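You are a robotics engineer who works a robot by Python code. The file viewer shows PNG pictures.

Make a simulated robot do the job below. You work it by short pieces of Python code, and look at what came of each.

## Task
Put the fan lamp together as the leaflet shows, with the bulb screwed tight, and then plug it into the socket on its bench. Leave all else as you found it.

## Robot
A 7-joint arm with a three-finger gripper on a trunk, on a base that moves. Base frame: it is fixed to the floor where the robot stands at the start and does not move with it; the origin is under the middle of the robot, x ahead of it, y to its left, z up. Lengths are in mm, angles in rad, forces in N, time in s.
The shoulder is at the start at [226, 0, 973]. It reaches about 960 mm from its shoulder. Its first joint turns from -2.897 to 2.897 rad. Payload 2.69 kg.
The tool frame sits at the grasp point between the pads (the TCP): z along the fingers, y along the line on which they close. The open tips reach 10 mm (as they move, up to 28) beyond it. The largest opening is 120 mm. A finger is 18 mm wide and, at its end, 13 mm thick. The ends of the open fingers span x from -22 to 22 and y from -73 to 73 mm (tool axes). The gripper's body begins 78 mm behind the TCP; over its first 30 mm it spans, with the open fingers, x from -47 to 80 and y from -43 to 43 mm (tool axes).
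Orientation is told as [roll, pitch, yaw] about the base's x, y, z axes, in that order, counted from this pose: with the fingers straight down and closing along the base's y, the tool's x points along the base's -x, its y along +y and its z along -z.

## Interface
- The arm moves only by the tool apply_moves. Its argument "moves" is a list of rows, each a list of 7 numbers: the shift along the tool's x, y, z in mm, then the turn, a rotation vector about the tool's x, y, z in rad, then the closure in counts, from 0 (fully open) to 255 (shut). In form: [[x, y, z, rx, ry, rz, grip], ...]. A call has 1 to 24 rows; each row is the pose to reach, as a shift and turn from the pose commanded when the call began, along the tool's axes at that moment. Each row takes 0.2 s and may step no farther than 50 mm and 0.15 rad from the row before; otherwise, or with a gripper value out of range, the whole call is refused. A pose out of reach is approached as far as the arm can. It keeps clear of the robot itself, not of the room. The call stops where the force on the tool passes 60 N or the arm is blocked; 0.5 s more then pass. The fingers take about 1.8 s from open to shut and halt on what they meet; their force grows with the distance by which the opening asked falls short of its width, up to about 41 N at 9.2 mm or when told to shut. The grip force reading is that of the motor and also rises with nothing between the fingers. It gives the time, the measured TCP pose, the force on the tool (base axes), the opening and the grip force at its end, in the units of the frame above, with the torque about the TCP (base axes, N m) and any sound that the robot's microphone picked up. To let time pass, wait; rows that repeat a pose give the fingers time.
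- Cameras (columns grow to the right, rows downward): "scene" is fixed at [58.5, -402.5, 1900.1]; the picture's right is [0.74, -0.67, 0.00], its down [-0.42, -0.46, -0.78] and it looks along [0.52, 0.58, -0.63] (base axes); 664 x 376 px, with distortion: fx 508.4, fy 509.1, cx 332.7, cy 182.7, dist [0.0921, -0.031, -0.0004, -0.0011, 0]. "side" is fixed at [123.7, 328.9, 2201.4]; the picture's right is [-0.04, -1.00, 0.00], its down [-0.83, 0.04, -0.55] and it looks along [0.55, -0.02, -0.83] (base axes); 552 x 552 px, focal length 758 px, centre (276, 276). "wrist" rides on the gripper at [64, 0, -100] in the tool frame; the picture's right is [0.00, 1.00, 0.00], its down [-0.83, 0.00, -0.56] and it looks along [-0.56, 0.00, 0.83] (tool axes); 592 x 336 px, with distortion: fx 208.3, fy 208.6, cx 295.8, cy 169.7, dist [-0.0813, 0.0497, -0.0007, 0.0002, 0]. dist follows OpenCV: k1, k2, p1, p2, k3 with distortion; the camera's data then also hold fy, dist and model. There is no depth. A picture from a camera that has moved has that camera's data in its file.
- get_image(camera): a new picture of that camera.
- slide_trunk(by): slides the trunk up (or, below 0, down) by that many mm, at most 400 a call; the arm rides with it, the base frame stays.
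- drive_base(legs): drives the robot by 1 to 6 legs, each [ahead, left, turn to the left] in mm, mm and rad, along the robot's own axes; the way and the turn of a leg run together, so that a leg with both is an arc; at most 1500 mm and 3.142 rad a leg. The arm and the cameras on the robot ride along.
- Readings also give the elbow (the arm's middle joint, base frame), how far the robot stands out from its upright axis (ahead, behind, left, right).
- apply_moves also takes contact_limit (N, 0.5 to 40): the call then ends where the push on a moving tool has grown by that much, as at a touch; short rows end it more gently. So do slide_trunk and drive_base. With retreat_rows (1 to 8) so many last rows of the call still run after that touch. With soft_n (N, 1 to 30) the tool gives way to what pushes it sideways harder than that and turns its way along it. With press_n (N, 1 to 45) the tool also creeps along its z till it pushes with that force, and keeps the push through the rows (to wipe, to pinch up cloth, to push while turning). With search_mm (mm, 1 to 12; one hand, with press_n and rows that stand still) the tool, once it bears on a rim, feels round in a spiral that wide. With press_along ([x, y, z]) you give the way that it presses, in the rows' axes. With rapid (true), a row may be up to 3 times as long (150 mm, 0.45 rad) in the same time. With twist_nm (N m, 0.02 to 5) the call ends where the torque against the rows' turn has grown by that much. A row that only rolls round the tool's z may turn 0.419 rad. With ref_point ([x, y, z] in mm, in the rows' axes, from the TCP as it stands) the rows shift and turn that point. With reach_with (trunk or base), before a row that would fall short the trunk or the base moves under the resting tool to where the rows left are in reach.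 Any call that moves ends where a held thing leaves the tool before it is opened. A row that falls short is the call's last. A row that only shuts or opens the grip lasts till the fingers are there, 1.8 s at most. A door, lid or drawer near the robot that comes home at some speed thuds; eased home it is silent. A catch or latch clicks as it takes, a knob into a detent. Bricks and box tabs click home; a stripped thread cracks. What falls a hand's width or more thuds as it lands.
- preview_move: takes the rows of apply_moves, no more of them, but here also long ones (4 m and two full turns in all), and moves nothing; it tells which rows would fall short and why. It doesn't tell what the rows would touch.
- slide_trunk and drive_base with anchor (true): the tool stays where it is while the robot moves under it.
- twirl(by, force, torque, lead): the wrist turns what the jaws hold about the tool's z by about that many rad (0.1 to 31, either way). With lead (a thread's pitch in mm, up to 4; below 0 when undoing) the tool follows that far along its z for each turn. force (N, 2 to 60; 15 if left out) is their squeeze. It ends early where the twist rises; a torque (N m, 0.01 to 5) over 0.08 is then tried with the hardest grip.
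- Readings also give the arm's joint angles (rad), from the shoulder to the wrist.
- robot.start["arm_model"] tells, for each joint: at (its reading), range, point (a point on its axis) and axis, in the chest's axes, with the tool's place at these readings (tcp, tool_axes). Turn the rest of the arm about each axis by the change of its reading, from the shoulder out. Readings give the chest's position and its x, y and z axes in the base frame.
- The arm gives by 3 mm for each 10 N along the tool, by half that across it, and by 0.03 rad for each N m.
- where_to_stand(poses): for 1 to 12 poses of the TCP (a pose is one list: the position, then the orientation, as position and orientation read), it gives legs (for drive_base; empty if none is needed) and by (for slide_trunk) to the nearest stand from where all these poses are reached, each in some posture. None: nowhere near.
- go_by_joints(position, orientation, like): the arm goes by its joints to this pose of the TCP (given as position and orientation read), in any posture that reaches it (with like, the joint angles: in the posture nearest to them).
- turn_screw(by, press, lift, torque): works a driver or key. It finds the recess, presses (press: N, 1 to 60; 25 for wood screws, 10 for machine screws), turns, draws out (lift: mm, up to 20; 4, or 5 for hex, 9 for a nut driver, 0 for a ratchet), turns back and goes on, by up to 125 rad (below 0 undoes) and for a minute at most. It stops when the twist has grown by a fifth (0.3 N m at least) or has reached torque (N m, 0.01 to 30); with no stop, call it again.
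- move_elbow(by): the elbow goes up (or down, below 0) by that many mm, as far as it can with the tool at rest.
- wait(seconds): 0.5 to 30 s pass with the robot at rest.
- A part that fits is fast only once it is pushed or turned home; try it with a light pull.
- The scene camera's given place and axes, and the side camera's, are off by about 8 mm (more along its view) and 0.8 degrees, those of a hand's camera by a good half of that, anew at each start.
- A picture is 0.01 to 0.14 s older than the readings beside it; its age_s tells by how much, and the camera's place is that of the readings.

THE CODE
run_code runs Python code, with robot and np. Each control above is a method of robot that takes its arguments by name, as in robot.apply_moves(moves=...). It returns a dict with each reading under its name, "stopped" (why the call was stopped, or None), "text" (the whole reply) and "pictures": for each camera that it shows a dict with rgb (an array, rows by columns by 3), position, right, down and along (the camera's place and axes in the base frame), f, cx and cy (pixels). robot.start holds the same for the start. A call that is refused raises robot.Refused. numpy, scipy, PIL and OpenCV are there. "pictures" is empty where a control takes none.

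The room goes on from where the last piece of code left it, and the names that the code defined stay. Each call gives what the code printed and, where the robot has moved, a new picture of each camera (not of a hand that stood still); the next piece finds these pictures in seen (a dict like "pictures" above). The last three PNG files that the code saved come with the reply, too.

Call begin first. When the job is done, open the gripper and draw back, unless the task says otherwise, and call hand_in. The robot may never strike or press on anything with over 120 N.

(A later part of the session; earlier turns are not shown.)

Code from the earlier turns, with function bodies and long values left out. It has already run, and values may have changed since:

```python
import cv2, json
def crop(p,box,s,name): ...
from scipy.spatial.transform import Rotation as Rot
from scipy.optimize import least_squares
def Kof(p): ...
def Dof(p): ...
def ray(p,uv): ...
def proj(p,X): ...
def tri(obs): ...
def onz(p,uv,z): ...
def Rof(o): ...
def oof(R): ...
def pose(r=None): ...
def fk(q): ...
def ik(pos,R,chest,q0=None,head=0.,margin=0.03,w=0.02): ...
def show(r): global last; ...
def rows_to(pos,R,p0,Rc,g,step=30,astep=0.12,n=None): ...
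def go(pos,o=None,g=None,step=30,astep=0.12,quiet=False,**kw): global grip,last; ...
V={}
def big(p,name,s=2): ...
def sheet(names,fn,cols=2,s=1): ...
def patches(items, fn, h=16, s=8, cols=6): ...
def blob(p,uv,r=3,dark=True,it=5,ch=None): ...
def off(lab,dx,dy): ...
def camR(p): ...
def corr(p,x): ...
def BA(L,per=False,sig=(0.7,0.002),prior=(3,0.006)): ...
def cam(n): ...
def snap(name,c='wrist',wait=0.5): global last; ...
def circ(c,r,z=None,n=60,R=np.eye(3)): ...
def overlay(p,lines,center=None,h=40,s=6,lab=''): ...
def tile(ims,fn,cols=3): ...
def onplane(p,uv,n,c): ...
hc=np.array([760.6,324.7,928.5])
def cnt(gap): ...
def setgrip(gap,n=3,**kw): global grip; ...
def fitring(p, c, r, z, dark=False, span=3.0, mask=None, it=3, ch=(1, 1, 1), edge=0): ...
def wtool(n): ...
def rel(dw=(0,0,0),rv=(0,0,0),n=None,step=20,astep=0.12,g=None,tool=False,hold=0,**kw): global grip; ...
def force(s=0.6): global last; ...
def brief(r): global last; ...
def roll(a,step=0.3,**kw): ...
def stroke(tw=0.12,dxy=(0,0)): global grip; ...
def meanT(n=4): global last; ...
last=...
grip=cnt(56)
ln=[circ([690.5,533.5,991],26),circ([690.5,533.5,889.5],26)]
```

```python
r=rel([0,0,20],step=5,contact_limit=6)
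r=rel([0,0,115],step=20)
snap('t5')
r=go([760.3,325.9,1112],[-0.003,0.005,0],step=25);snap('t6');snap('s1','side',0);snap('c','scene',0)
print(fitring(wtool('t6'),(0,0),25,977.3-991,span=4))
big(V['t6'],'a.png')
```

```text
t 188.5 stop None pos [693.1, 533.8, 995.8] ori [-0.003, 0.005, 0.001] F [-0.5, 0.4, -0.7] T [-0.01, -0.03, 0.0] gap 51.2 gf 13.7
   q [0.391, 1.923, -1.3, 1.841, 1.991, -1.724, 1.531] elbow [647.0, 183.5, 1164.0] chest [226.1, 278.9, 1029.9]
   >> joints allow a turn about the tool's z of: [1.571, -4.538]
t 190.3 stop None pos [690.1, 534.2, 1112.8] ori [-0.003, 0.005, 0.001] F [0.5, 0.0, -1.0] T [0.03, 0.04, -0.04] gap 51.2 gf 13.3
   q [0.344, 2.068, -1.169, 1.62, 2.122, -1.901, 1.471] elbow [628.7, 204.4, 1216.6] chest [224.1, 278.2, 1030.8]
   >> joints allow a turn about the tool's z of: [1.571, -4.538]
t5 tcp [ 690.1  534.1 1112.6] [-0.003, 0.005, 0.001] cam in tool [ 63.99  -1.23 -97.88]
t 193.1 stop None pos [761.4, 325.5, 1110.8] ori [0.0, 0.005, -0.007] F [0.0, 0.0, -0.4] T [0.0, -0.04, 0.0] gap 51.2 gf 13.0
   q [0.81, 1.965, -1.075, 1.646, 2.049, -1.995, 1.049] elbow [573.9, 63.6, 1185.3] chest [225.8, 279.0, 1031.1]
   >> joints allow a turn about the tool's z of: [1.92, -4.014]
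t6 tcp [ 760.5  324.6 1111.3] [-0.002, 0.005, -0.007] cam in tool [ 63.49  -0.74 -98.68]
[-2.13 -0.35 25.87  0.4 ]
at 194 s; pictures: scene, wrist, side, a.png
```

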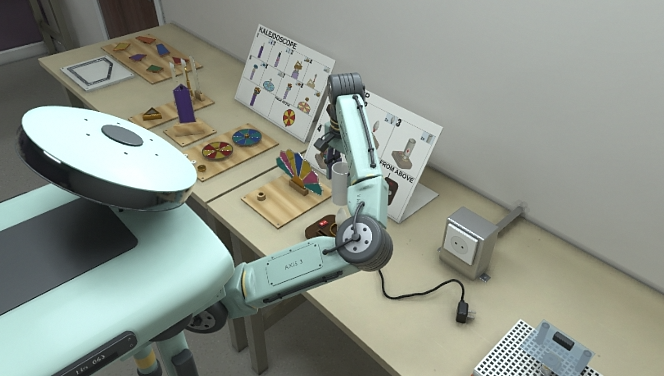

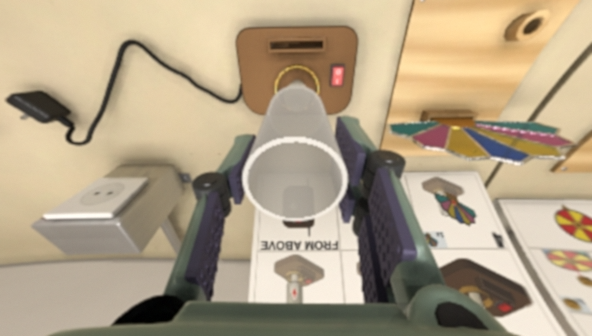

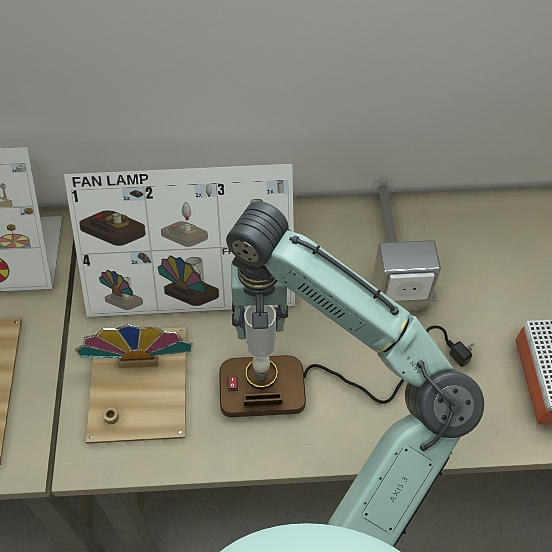

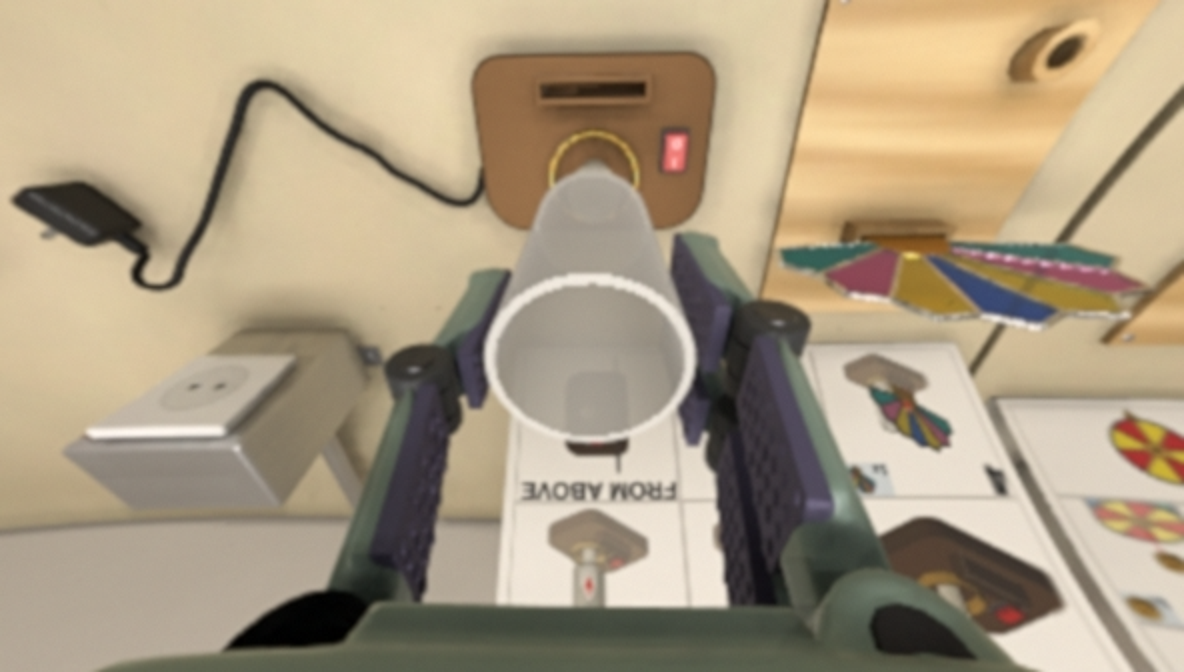

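```python
r=rel([0,0.8,-103],step=10,contact_limit=3);snap('t7');snap('s1','side',0)
print(last['position'])
d=V['t7']['tcp'][2]-914
print('ring',fitring(wtool('t7'),(0,0),29,d,span=3,mask=lambda t:np.cos(t)>0.35,ch=(1,1,-1.5)))
tile([overlay(wtool('t7'),[circ([0,0,88],26),circ([0,0,d],29.2)],h=50,s=7),overlay(V['s1'],[np.array([hc])],center=np.array([262,370.]),h=35,s=10)],'a.png')
```

```text
t 198.1 stop None pos [761.1, 325.8, 1008.0] ori [-0.001, 0.004, -0.005] F [-0.3, 0.2, -1.6] T [0.0, -0.01, 0.02] gap 51.2 gf 13.3
   q [0.885, 1.885, -1.236, 1.854, 1.979, -1.791, 1.075] elbow [567.1, 39.1, 1156.0] chest [225.6, 277.6, 1028.6]
   >> joints allow a turn about the tool's z of: [1.92, -4.014]
t7 tcp [ 761.   325.9 1008. ] [0.0, 0.004, -0.005] cam in tool [ 64.     1.48 -99.04]
[761.0, 325.9, 1008.0]
ring [-1.19 -1.26 29.37  0.17]
at 199 s; pictures: scene, wrist, side, a.png
```

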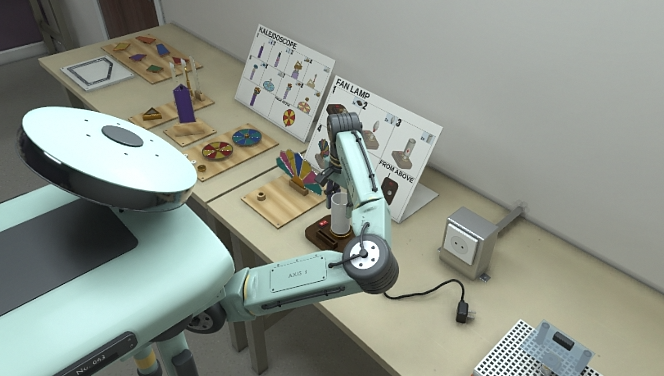

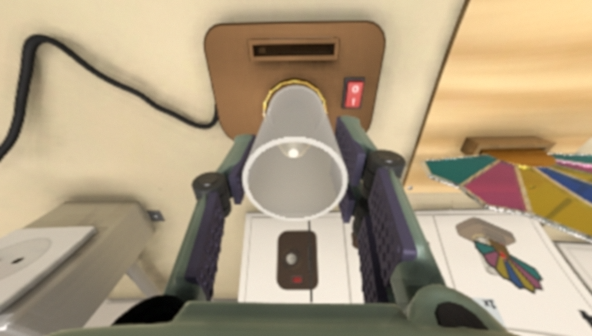

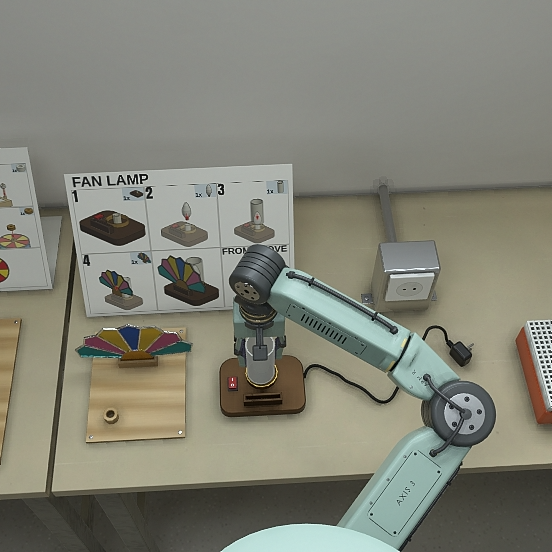

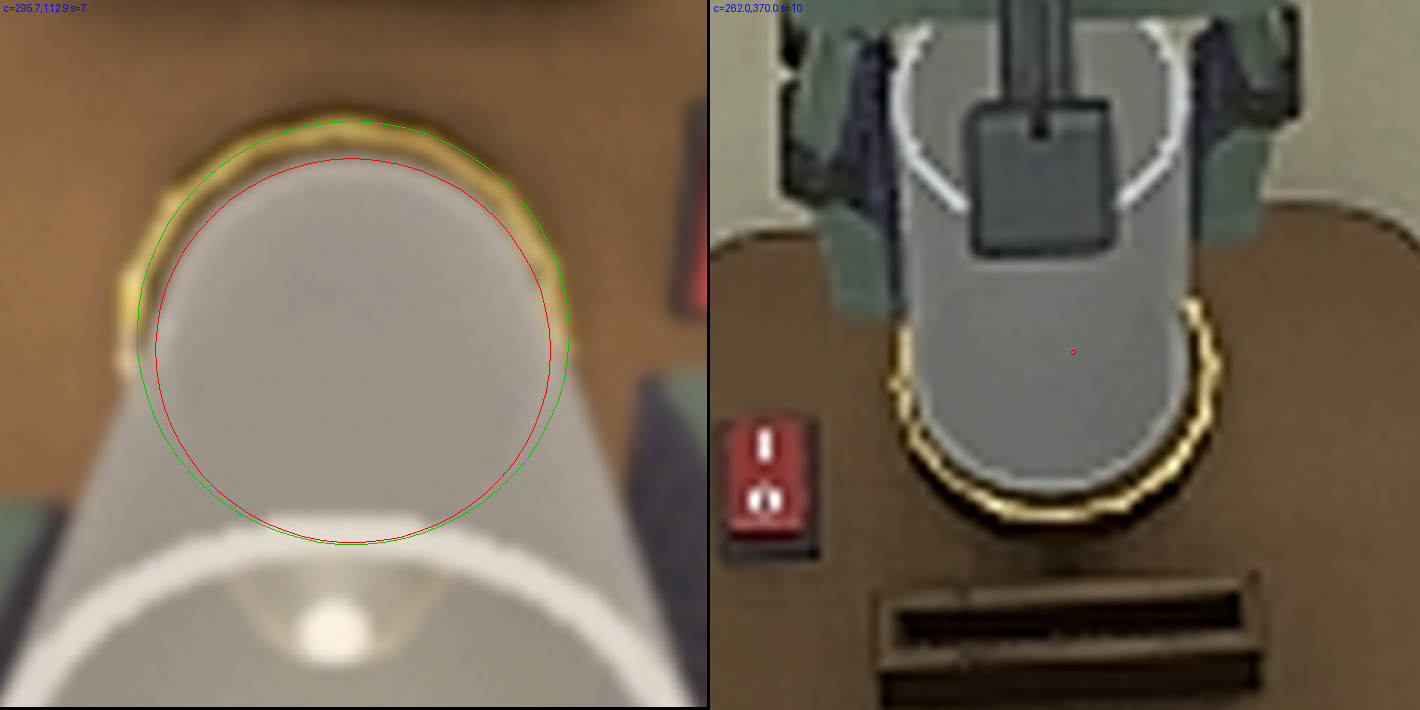

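```python
rel([1.4,-1.2,0],n=1,hold=1);snap('t8')
r=rel([0,0,-22],n=22,contact_limit=3);force();snap('t9');snap('s1','side',0)
for k in('t8','t9'):
    d=V[k]['tcp'][2]-914
    print('ring',fitring(wtool(k),(0,0),29,d,span=3,mask=lambda t:np.cos(t)>0.35,ch=(1,1,-1.5)))
tile([overlay(wtool(k),[circ([0,0,88],26)],h=44,s=5) for k in('t8','t9')]+[overlay(V['s1'],[np.array([hc])],center=np.array([262,370.]),h=27,s=8)],'a.png')
```

```text
t 199.1 stop None pos [762.3, 325.9, 1006.2] ori [-0.001, 0.006, -0.005] F [0.1, -0.3, -1.6] T [-0.01, 0.03, 0.0] gap 51.2 gf 13.9
   q [0.885, 1.883, -1.237, 1.85, 1.976, -1.792, 1.07] elbow [566.6, 35.8, 1151.9] chest [225.6, 277.6, 1028.6]
   >> joints allow a turn about the tool's z of: [1.92, -4.014]
t8 tcp [ 762.3  326.  1006.3] [-0.002, 0.005, -0.009] cam in tool [  62.58   -2.86 -100.18]
t 204.1 stop stopped in row 20: the force on the tool changed by as much as was asked; the commanded pose now lies on the row's line, as far along as the tool got pos [761.9, 325.9, 990.4] ori [-0.004, 0.004, -0.009] F [0.2, -0.3, -0.9] T [0.0, -0.06, -0.01] gap 51.2 gf 13.7
   q [0.888, 1.859, -1.257, 1.874, 1.95, -1.773, 1.079] elbow [567.5, 33.8, 1141.5] chest [225.5, 277.6, 1028.6]
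   >> joints allow a turn about the tool's z of: [1.92, -4.014]
   >> stopped in row 20: the force on the tool changed by as much as was asked; the commanded pose now lies on the row's line, as far along as the tool got
mean F [-0.3, 0.5, 0.0] T [-0.01, -0.01, -0.01] pos [761.9, 325.9, 990.4] [-0.004, 0.004, -0.009]
t9 tcp [761.9 325.9 990.4] [-0.004, 0.004, -0.009] cam in tool [ 62.78  -2.66 -98.64]
ring [ 0.61  0.08 29.25  0.15]
ring [ 0.93  0.1  29.13  0.15]
at 205 s; pictures: scene, wrist, side, a.png
```

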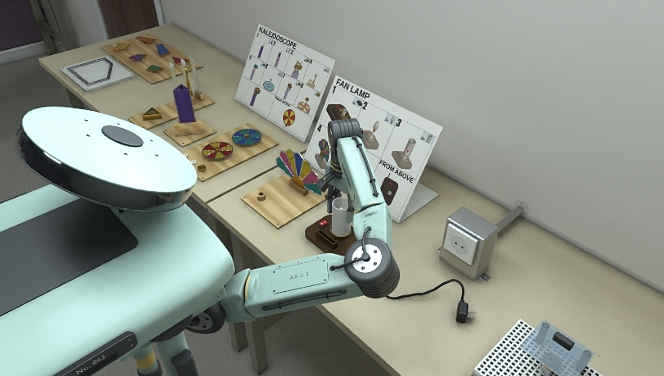

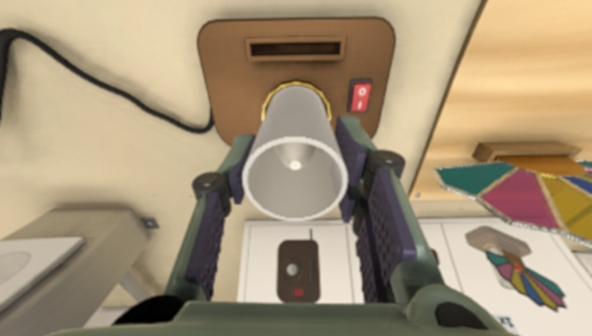

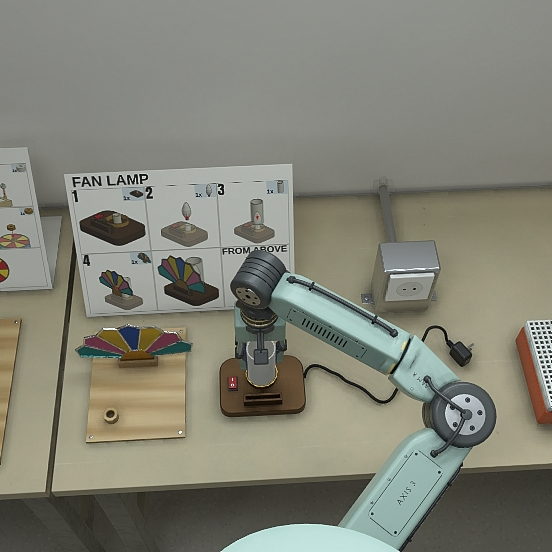

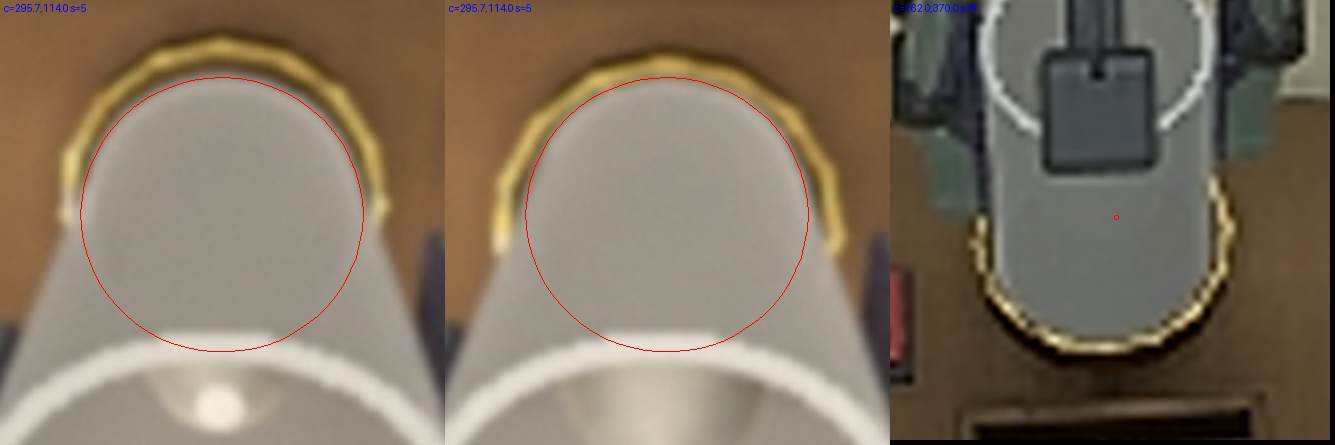

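```python
r=rel([0,0,0],n=1,hold=5,press_n=4)
rel([0,0,1.0],n=1,hold=1)
setgrip(76)
r=rel([0,0,85],step=15,contact_limit=4)
snap('t10')
go([700,330,1085],[0,0,0],quiet=True);snap('t11')
sheet(['t10','t11'],'a.png',cols=1,s=2)
```

```text
t 206.5 stop None pos [761.9, 325.9, 990.4] ori [-0.004, 0.004, -0.009] F [0.5, -0.5, 4.7] T [-0.05, 0.03, 0.05] gap 51.2 gf 13.4
   q [0.888, 1.859, -1.257, 1.874, 1.948, -1.775, 1.079] elbow [567.5, 33.8, 1141.5] chest [225.3, 277.6, 1028.7]
   >> mean force: [0.41, 0.11, 2.24]
   >> joints allow a turn about the tool's z of: [1.92, -4.014]
t 207.2 stop None pos [762.2, 325.5, 990.5] ori [-0.003, 0.005, -0.005] F [0.5, 0.8, 0.9] T [0.03, -0.01, -0.02] gap 51.2 gf 13.1
   q [0.888, 1.857, -1.257, 1.873, 1.95, -1.775, 1.075] elbow [567.5, 33.8, 1141.5] chest [225.5, 277.7, 1028.6]
   >> joints allow a turn about the tool's z of: [1.92, -4.014]
t 208.4 stop None pos [763.0, 324.8, 989.1] ori [-0.003, 0.005, -0.005] F [-0.2, -0.2, -0.4] T [0.02, 0.0, -0.04] gap 75.6 gf 0.0
   q [0.888, 1.855, -1.257, 1.874, 1.948, -1.775, 1.077] elbow [567.9, 33.9, 1145.2] chest [225.6, 277.6, 1028.6]
   >> mean force: [-0.05, 0.08, 0.13]
   >> joints allow a turn about the tool's z of: [1.92, -4.014]
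t 212.2 stop None pos [762.5, 325.5, 1074.6] ori [-0.002, 0.005, -0.005] F [-1.3, -0.6, 0.3] T [-0.02, 0.01, 0.0] gap 75.6 gf 0.0
   q [0.855, 1.957, -1.147, 1.724, 2.047, -1.899, 1.04] elbow [565.0, 52.0, 1179.6] chest [224.9, 278.5, 1030.3]
   >> joints allow a turn about the tool's z of: [2.094, -4.014]
t10 tcp [ 762.5  325.4 1074.4] [-0.002, 0.004, -0.007] cam in tool [ 63.98  -2.04 -98.44]
t11 tcp [ 699.2  329.3 1084.7] [-0.001, -0.001, 0.003] cam in tool [  64.8    -1.01 -100.96]
at 214 s; pictures: scene, wrist, side, a.png
```

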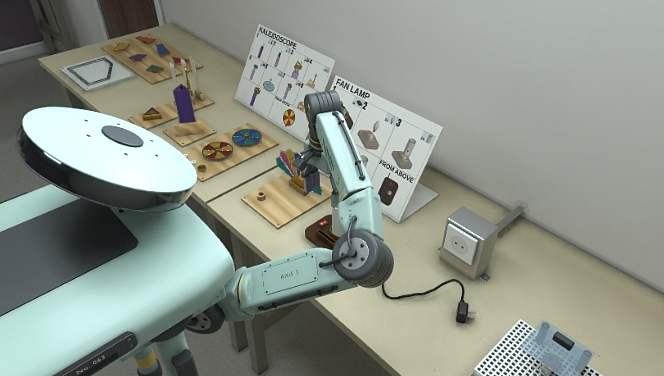

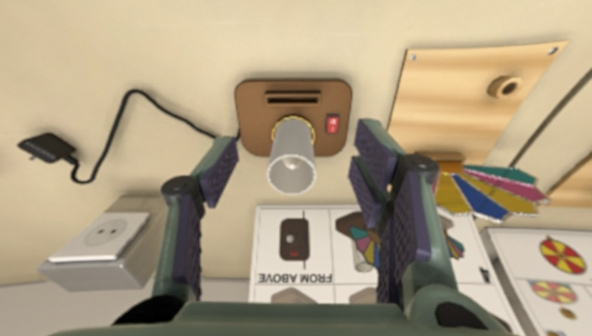

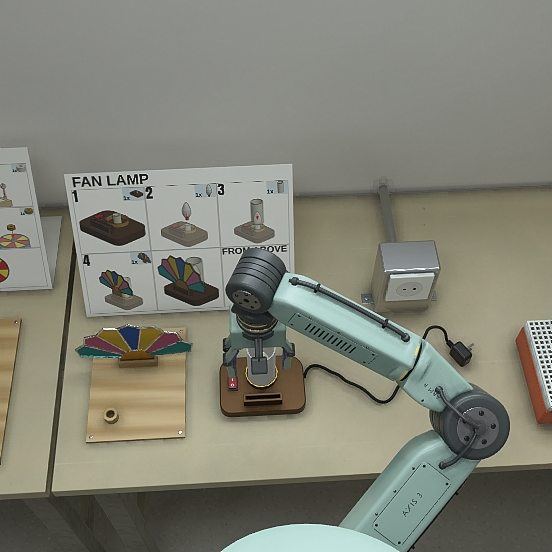

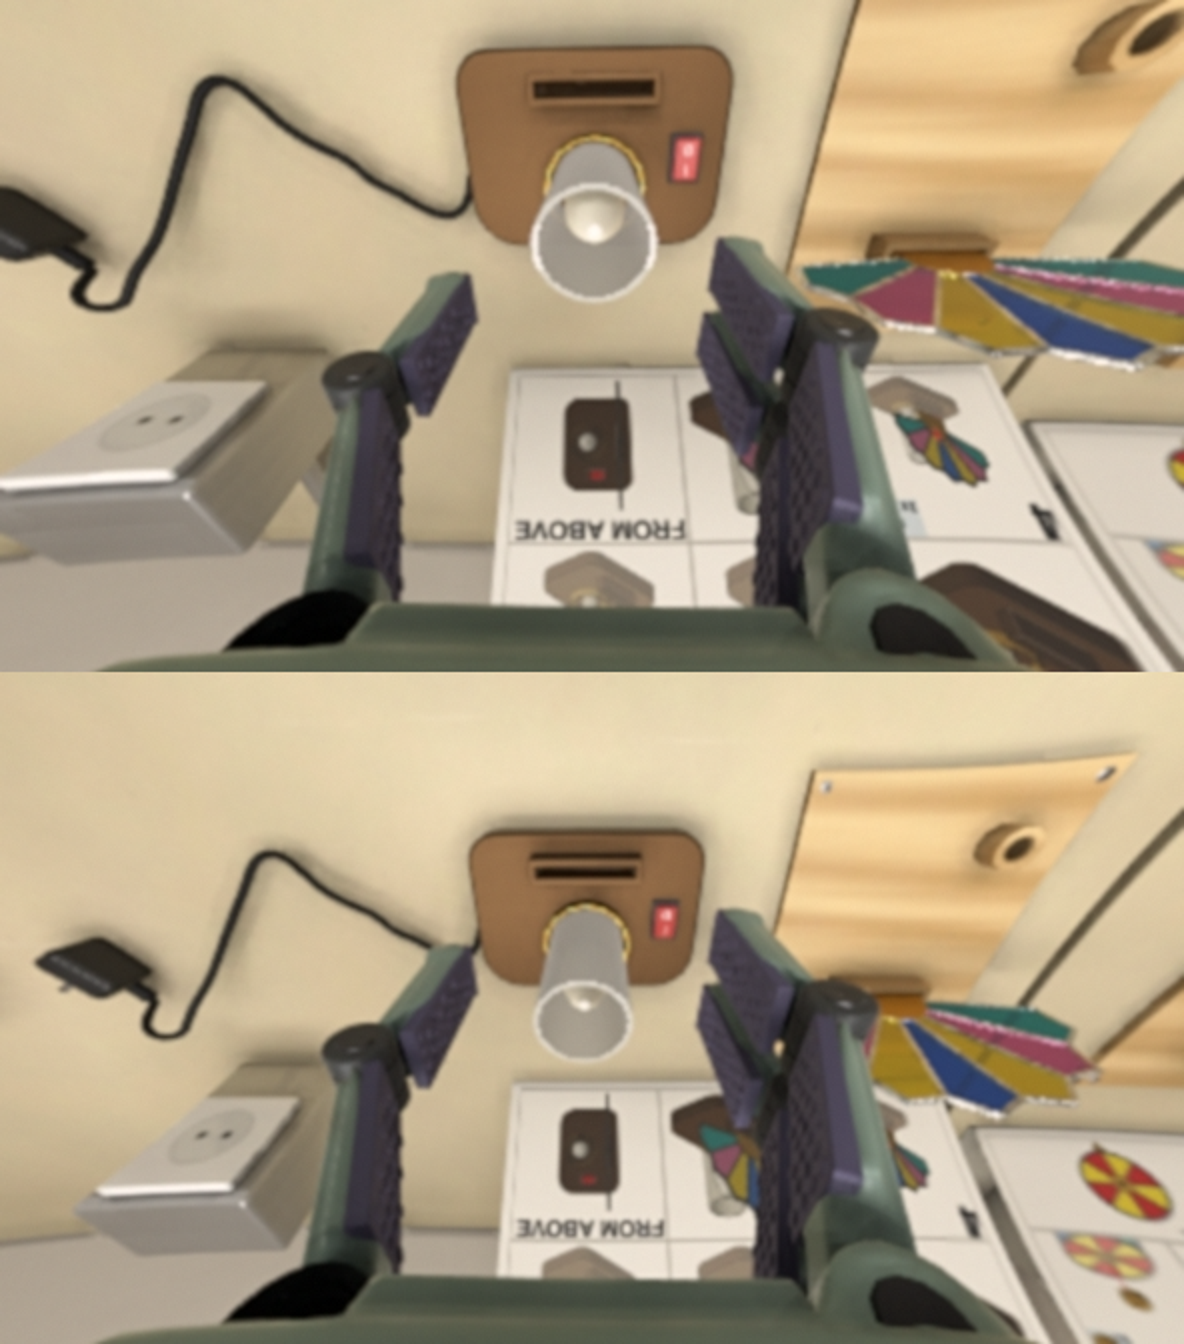

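```python
go([700,450,1110],[0,0,0],quiet=True)
go([730,560,1060],[0,0,0],quiet=True);snap('f1')
go([700,560,1000],[0,-0.35,0],quiet=True);snap('f2')
go([720,560,1110],[0,0,0],quiet=True)
r=go([815,560,1105],[0,0,1.5708],g=cnt(40));snap('f3')
sheet(['f1','f2'],'a.png',cols=1,s=2);big(V['f3'],'b.png')
```

```text
f1 tcp [ 731.   560.9 1060.5] [0.007, 0.003, 0.002] cam in tool [  64.71   -1.26 -101.02]
f2 tcp [ 698.8  559.  1002.4] [-0.002, -0.35, 0.002] cam in tool [ 62.92  -0.51 -98.55]
t 223.8 stop None pos [814.5, 560.9, 1104.7] ori [0.003, 0.0, 1.57] F [-0.2, -0.6, -0.8] T [0.02, 0.0, 0.0] gap 39.7 gf 0.1
   q [0.096, 1.96, -1.241, 1.133, 1.817, -2.018, -0.408] elbow [658.7, 280.9, 1175.7] chest [225.5, 277.9, 1029.0]
   >> joints allow a turn about the tool's z of: [3.491, -2.443]
f3 tcp [ 814.4  560.7 1104.7] [0.002, 0.001, 1.569] cam in tool [ 65.6   -0.42 -98.74]
at 224 s; pictures: scene, wrist, side, a.png, b.png
```

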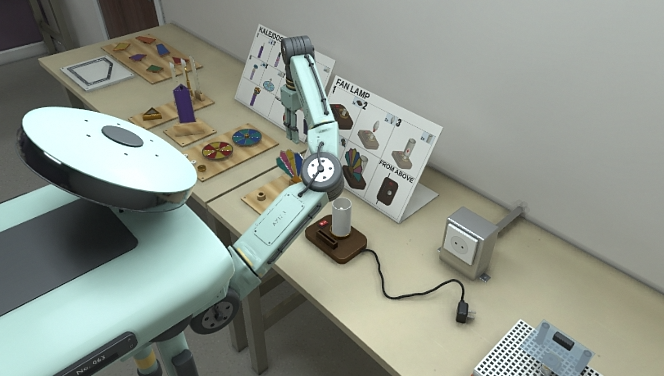

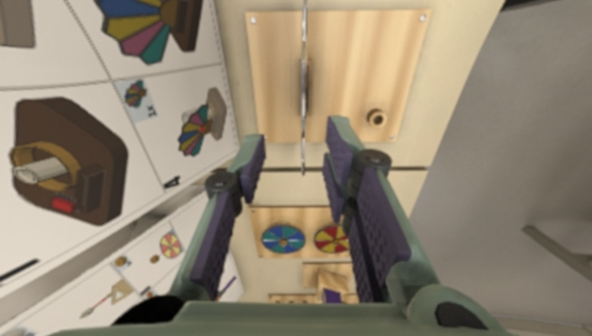

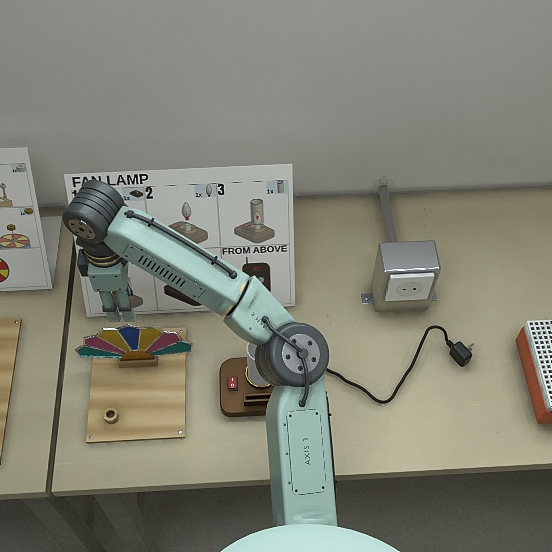

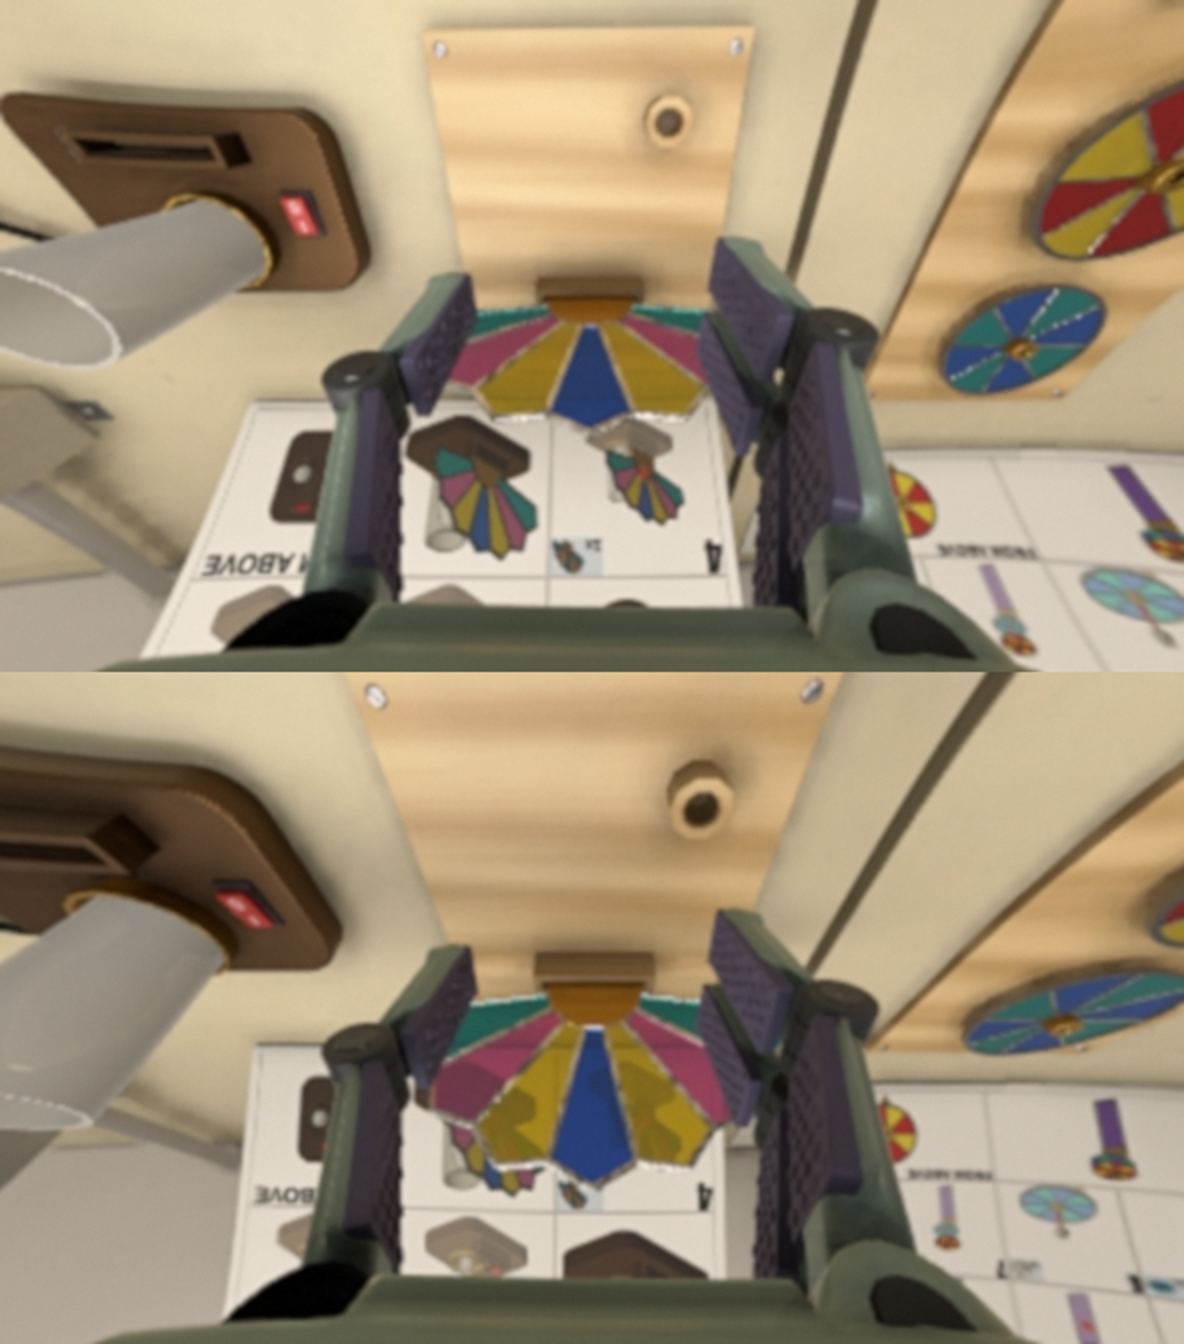

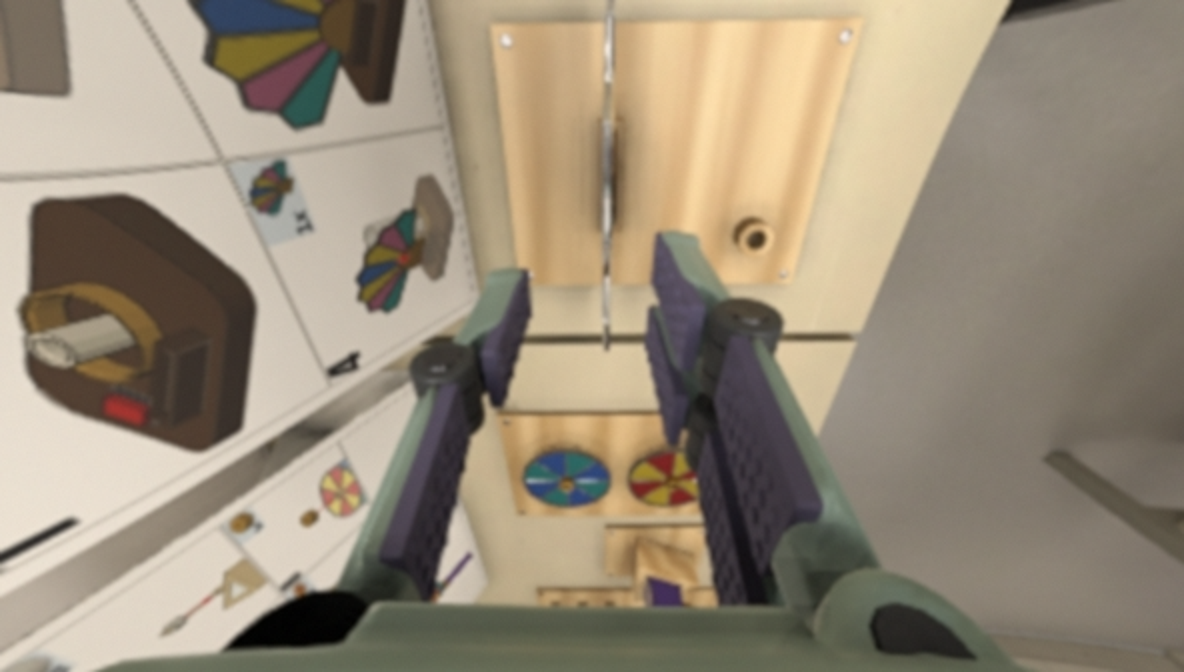

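```python
ft,e=tri([(cam('f1'),(295,214.5)),(cam('f2'),(297,258.5)),(cam('v2'),(269.5,249)),(cam('b1'),(270,241))]);print('top',ft,e)
print('hub top',tri([(cam('f1'),(294.5,162)),(cam('f2'),(296.5,176)),(cam('b1'),(272.5,188))]))
print('rack front L',tri([(cam('f1'),(268.5,148)),(cam('f2'),(267,153))]),'R',tri([(cam('f1'),(321.5,148)),(cam('f2'),(327.5,153))]))
print('f3 edge',[onz(cam('f3'),u,z) for u,z in(((305,15),975),((304,85),1030),((303,160),985))])
sl=np.array([711.5,325.5,921.])
def rect(c,a,b,yaw=0):
    Rz=Rot.from_euler('z',yaw).as_matrix();return np.array(c)+np.array([[-a,-b,0],[a,-b,0],[a,b,0],[-a,b,0],[-a,-b,0]])@Rz.T
ln=[rect(sl,4.5,31),rect(sl,8.5,35)]
tile([overlay(cam(k),ln,h=55,s=4,lab=k) for k in('v5','v6','v7','v8','t9','h13')],'a.png')
rk=np.array([807,558,905.])
ln=[rect(rk,8.5,35),rect(rk-[0,0,15.5],8.5,35),np.array([rk,ft])]
tile([overlay(cam(k),ln,h=55,s=4,lab=k) for k in('f1','f2','f3','b4','t9','t6')],'b.png')
```

```text
top [ 806.19  562.64 1025.96] [2.4, 2.0, 2.5, 1.5]
hub top (array([805.51, 560.36, 934.66]), [0.6, 1.5, 1.4])
rack front L (array([800.58, 523.94, 906.27]), [0.0, 0.0]) R (array([800.27, 597.64, 905.33]), [0.6, 0.6])
f3 edge [array([807.15, 480.59, 975.  ]), array([ 808.32,  529.75, 1030.  ]), array([805.13, 626.23, 985.  ])]
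at 224 s; pictures: a.png, b.png
```

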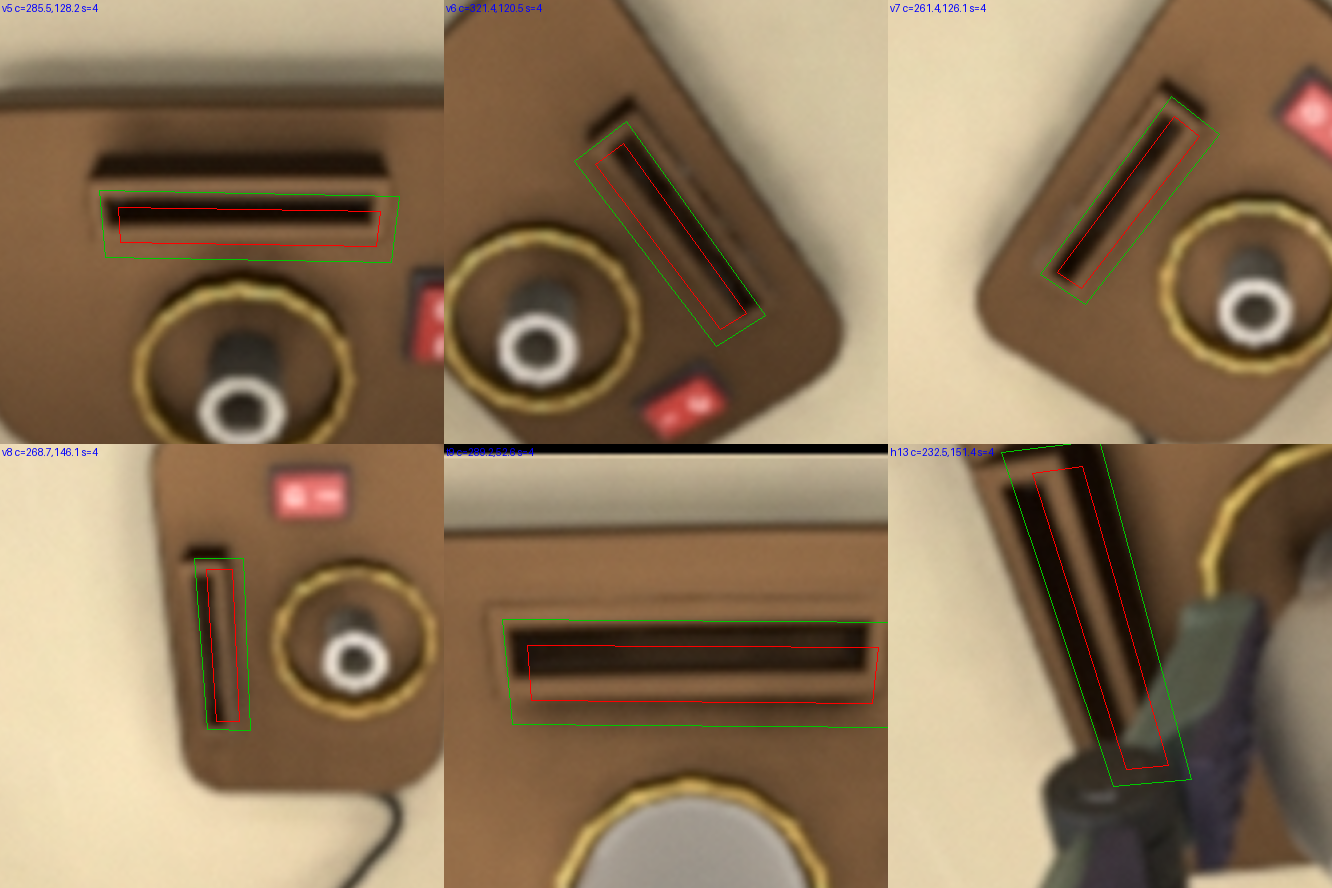

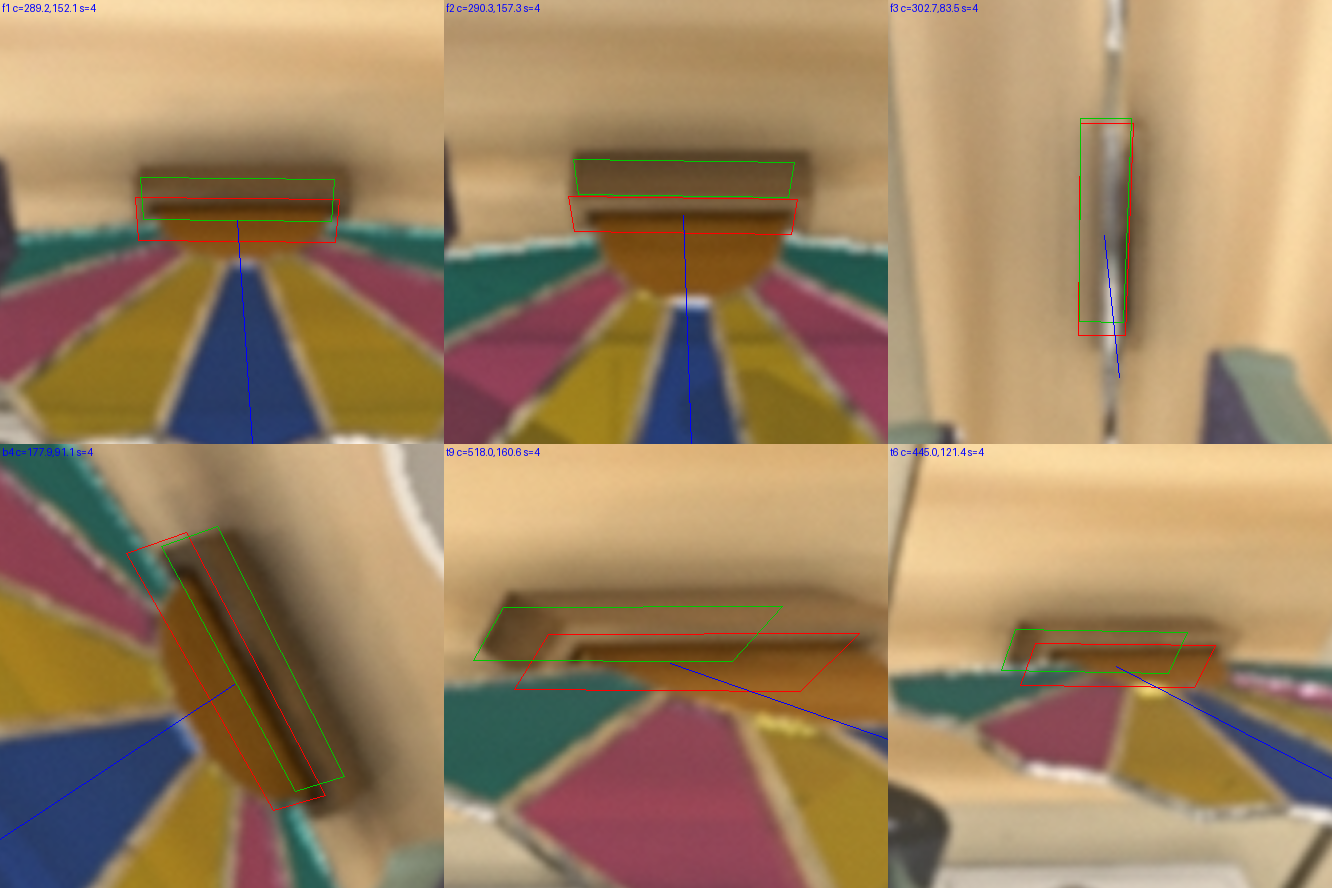

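```python
def edgefit(model,x0,cams,free=None,span=3,it=4,ns=10,ch=(1,1,1),prior=None,verbose=True):
    # model(x)-> list of (A,B,inside_point,pol) ; pol=+1: brighter outside, -1: darker outside, 0: either
    x=np.array(x0,float);free=list(range(len(x))) if free is None else free
    G=[c['rgb'].astype(np.float32)@np.array(ch,np.float32) for c in cams]
    ts=np.linspace(0.12,0.88,ns)
    for _ in range(it):
        obs=[]
        for ci,c in enumerate(cams):
            for si,(A,B,I,pol) in enumerate(model(x)):
                U=proj(c,A+np.outer(ts,B-A));a,b,i_=proj(c,[A,B,I]);t=(b-a)/np.linalg.norm(b-a);n=np.array([-t[1],t[0]])
                if n@(U.mean(0)-i_)<0:n=-n
                for k,u in enumerate(U):
                    ss=np.linspace(-span,span,int(span*8)+1);pp=(u+np.outer(ss,n)).astype(np.float32)
                    v=cv2.remap(G[ci],pp[:,0:1],pp[:,1:2],cv2.INTER_CUBIC)[:,0];g=np.gradient(v);g=g*pol if pol else abs(g)
                    if g.max()<1.0: continue
                    w=np.clip(g-0.6*g.max(),0,None);obs.append((ci,si,ts[k],u+n*(w*ss).sum()/w.sum(),n))
        def f(y):
            xx=x.copy();xx[free]=y;S_=model(xx);res=[]
            for ci,c in enumerate(cams):
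                o=[q for q in obs if q[0]==ci]
                if not o: continue
                U=proj(c,[S_[q[1]][0]+q[2]*(S_[q[1]][1]-S_[q[1]][0]) for q in o])
                res+=[(u-q[3])@q[4] for u,q in zip(U,o)]
            return np.array(res)
        s=least_squares(f,x[free],loss='soft_l1',f_scale=0.4,x_scale='jac');x[free]=s.x
    if verbose: print('fit',np.round(x,3).tolist(),'rms',round(float(np.sqrt(np.mean(s.fun**2))),2),len(s.fun))
    return x
def slotm(x):
    r=rect(x[:3],x[3],x[4],x[5]);return [(r[i],r[i+1],x[:3],1) for i in range(4)]
x0=[707,323.5,921,4,31,0.02]
xs=edgefit(slotm,x0,[cam(k) for k in('v4','v5','v6','v7','v8','t7','t8','t9','t10','h2','h3','h4','h15','l1')])
for k in('v5','v8','t7','t9','t10','h1','h2','h3','h4','h5','h15'):
    print(k,end=' ');edgefit(slotm,xs,[cam(k)],free=[0,1,3,4,5])
```

```text
fit [707.346, 323.149, 921.15, 3.745, 31.501, 0.022] rms 1.06 560
v5 fit [707.292, 322.877, 921.15, 3.338, 31.585, 0.02] rms 0.17 40
v8 fit [705.723, 323.623, 921.15, 3.282, 30.887, 0.026] rms 0.12 40
t7 fit [706.732, 324.841, 921.15, 3.998, 31.775, 0.019] rms 0.1 40
t9 fit [707.542, 322.907, 921.15, 3.964, 31.629, 0.021] rms 0.09 40
t10 fit [706.528, 323.461, 921.15, 3.967, 31.672, 0.02] rms 0.09 40
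h1 fit [706.775, 323.654, 921.15, 3.634, 31.412, 0.023] rms 0.16 40
h2 fit [708.475, 322.667, 921.15, 3.728, 31.164, 0.024] rms 0.13 40
h3 fit [706.854, 325.367, 921.15, 3.822, 31.572, 0.026] rms 0.11 40
h4 fit [707.32, 323.214, 921.15, 3.81, 30.92, 0.026] rms 0.66 40
h5 fit [706.729, 322.501, 921.15, 3.789, 30.42, 0.023] rms 0.7 40
h15 fit [708.209, 322.712, 921.15, 4.018, 31.73, 0.021] rms 0.09 40
at 224 s; pictures: none, as the robot has not moved
```

```python
r=go([807,560.8,1070],[0,0,1.5708+0.018],g=cnt(32));snap('f4')
big(V['f4'],'a.png')
w=wtool('f4')
for z in(1027,):print(proj(w,[0,0,V['f4']['tcp'][2]-z]),proj(w,[0,0,V['f4']['tcp'][2]-905]))
```

```text
t 225.1 stop None pos [807.7, 561.2, 1069.2] ori [-0.006, -0.001, 1.589] F [0.0, -0.4, 0.0] T [-0.03, -0.02, -0.03] gap 31.6 gf 0.1
   q [0.148, 1.915, -1.251, 1.265, 1.82, -1.96, -0.367] elbow [662.5, 263.1, 1159.1] chest [224.4, 278.6, 1027.7]
   >> joints allow a turn about the tool's z of: [3.316, -2.618]
f4 tcp [ 807.6  560.9 1069.3] [-0.004, -0.003, 1.589] cam in tool [ 65.21  -0.51 -99.99]
[[295.56 135.28]] [[295.89  93.82]]
at 226 s; pictures: scene, wrist, side, a.png
```

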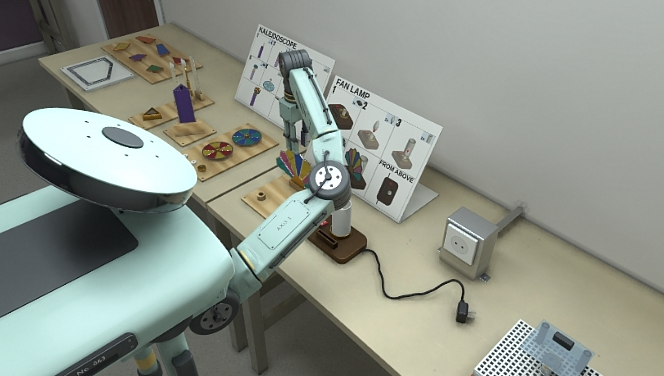

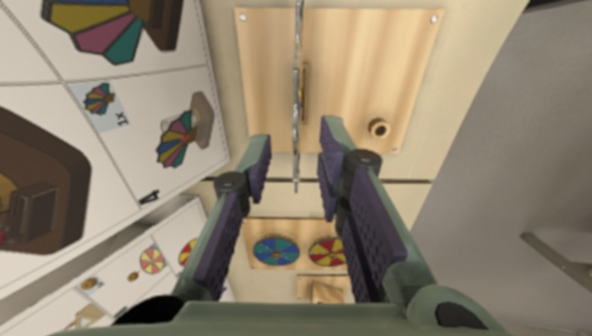

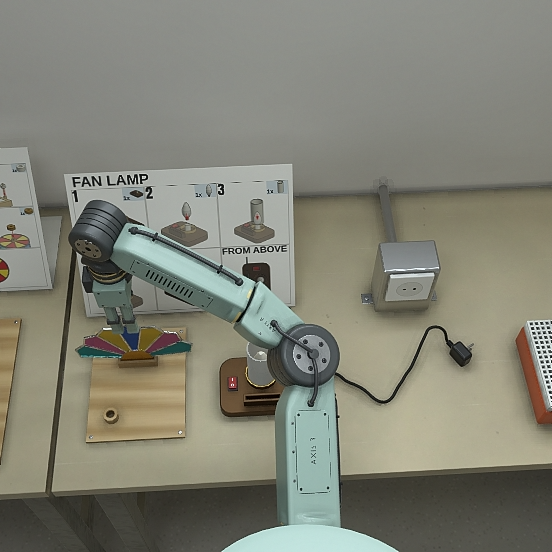

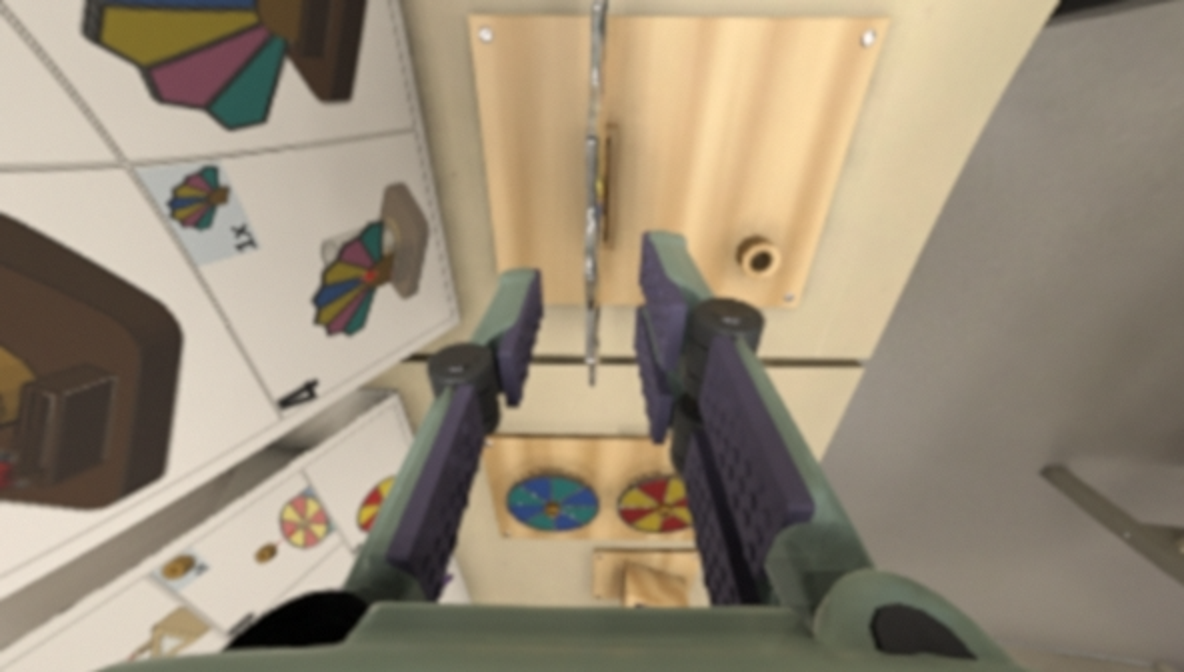

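```python
r=rel([-4.3,0,-49],rv=[0.004,0.003,0],step=8,contact_limit=3);snap('f5')
setgrip(14);snap('f6');force()
tile([overlay(wtool(k),[np.array([[0,0,115.]]),np.array([[0,0,0.]])],center=np.array([295,130.]),h=110,s=3,lab=k) for k in('f5','f6')],'a.png')
```

```text
t 228.0 stop None pos [801.9, 560.4, 1020.7] ori [-0.006, -0.003, 1.59] F [-0.3, -0.2, -0.9] T [-0.02, 0.04, -0.01] gap 31.6 gf 0.1
   q [0.204, 1.871, -1.323, 1.396, 1.833, -1.854, -0.321] elbow [666.1, 245.5, 1142.5] chest [224.3, 277.7, 1030.7]
   >> joints allow a turn about the tool's z of: [3.316, -2.618]
f5 tcp [ 801.9  560.5 1020.5] [-0.004, -0.003, 1.589] cam in tool [ 64.93  -1.21 -99.39]
t 229.7 stop None pos [801.9, 560.5, 1020.5] ori [-0.004, -0.003, 1.589] F [0.0, -0.4, 0.0] T [-0.03, -0.01, 0.0] gap 13.6 gf 0.0
   q [0.204, 1.871, -1.323, 1.396, 1.831, -1.854, -0.321] elbow [665.6, 243.0, 1145.7] chest [224.4, 277.7, 1030.6]
   >> mean force: [-0.23, 0.19, 0.15]
   >> joints allow a turn about the tool's z of: [3.316, -2.618]
f6 tcp [ 801.9  560.5 1020.5] [-0.004, -0.003, 1.589] cam in tool [ 64.93  -1.21 -99.39]
mean F [-0.1, 0.1, -0.2] T [-0.01, -0.01, 0.01] pos [801.9, 560.5, 1020.5] [-0.004, -0.003, 1.589]
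at 231 s; pictures: scene, wrist, side, a.png
```

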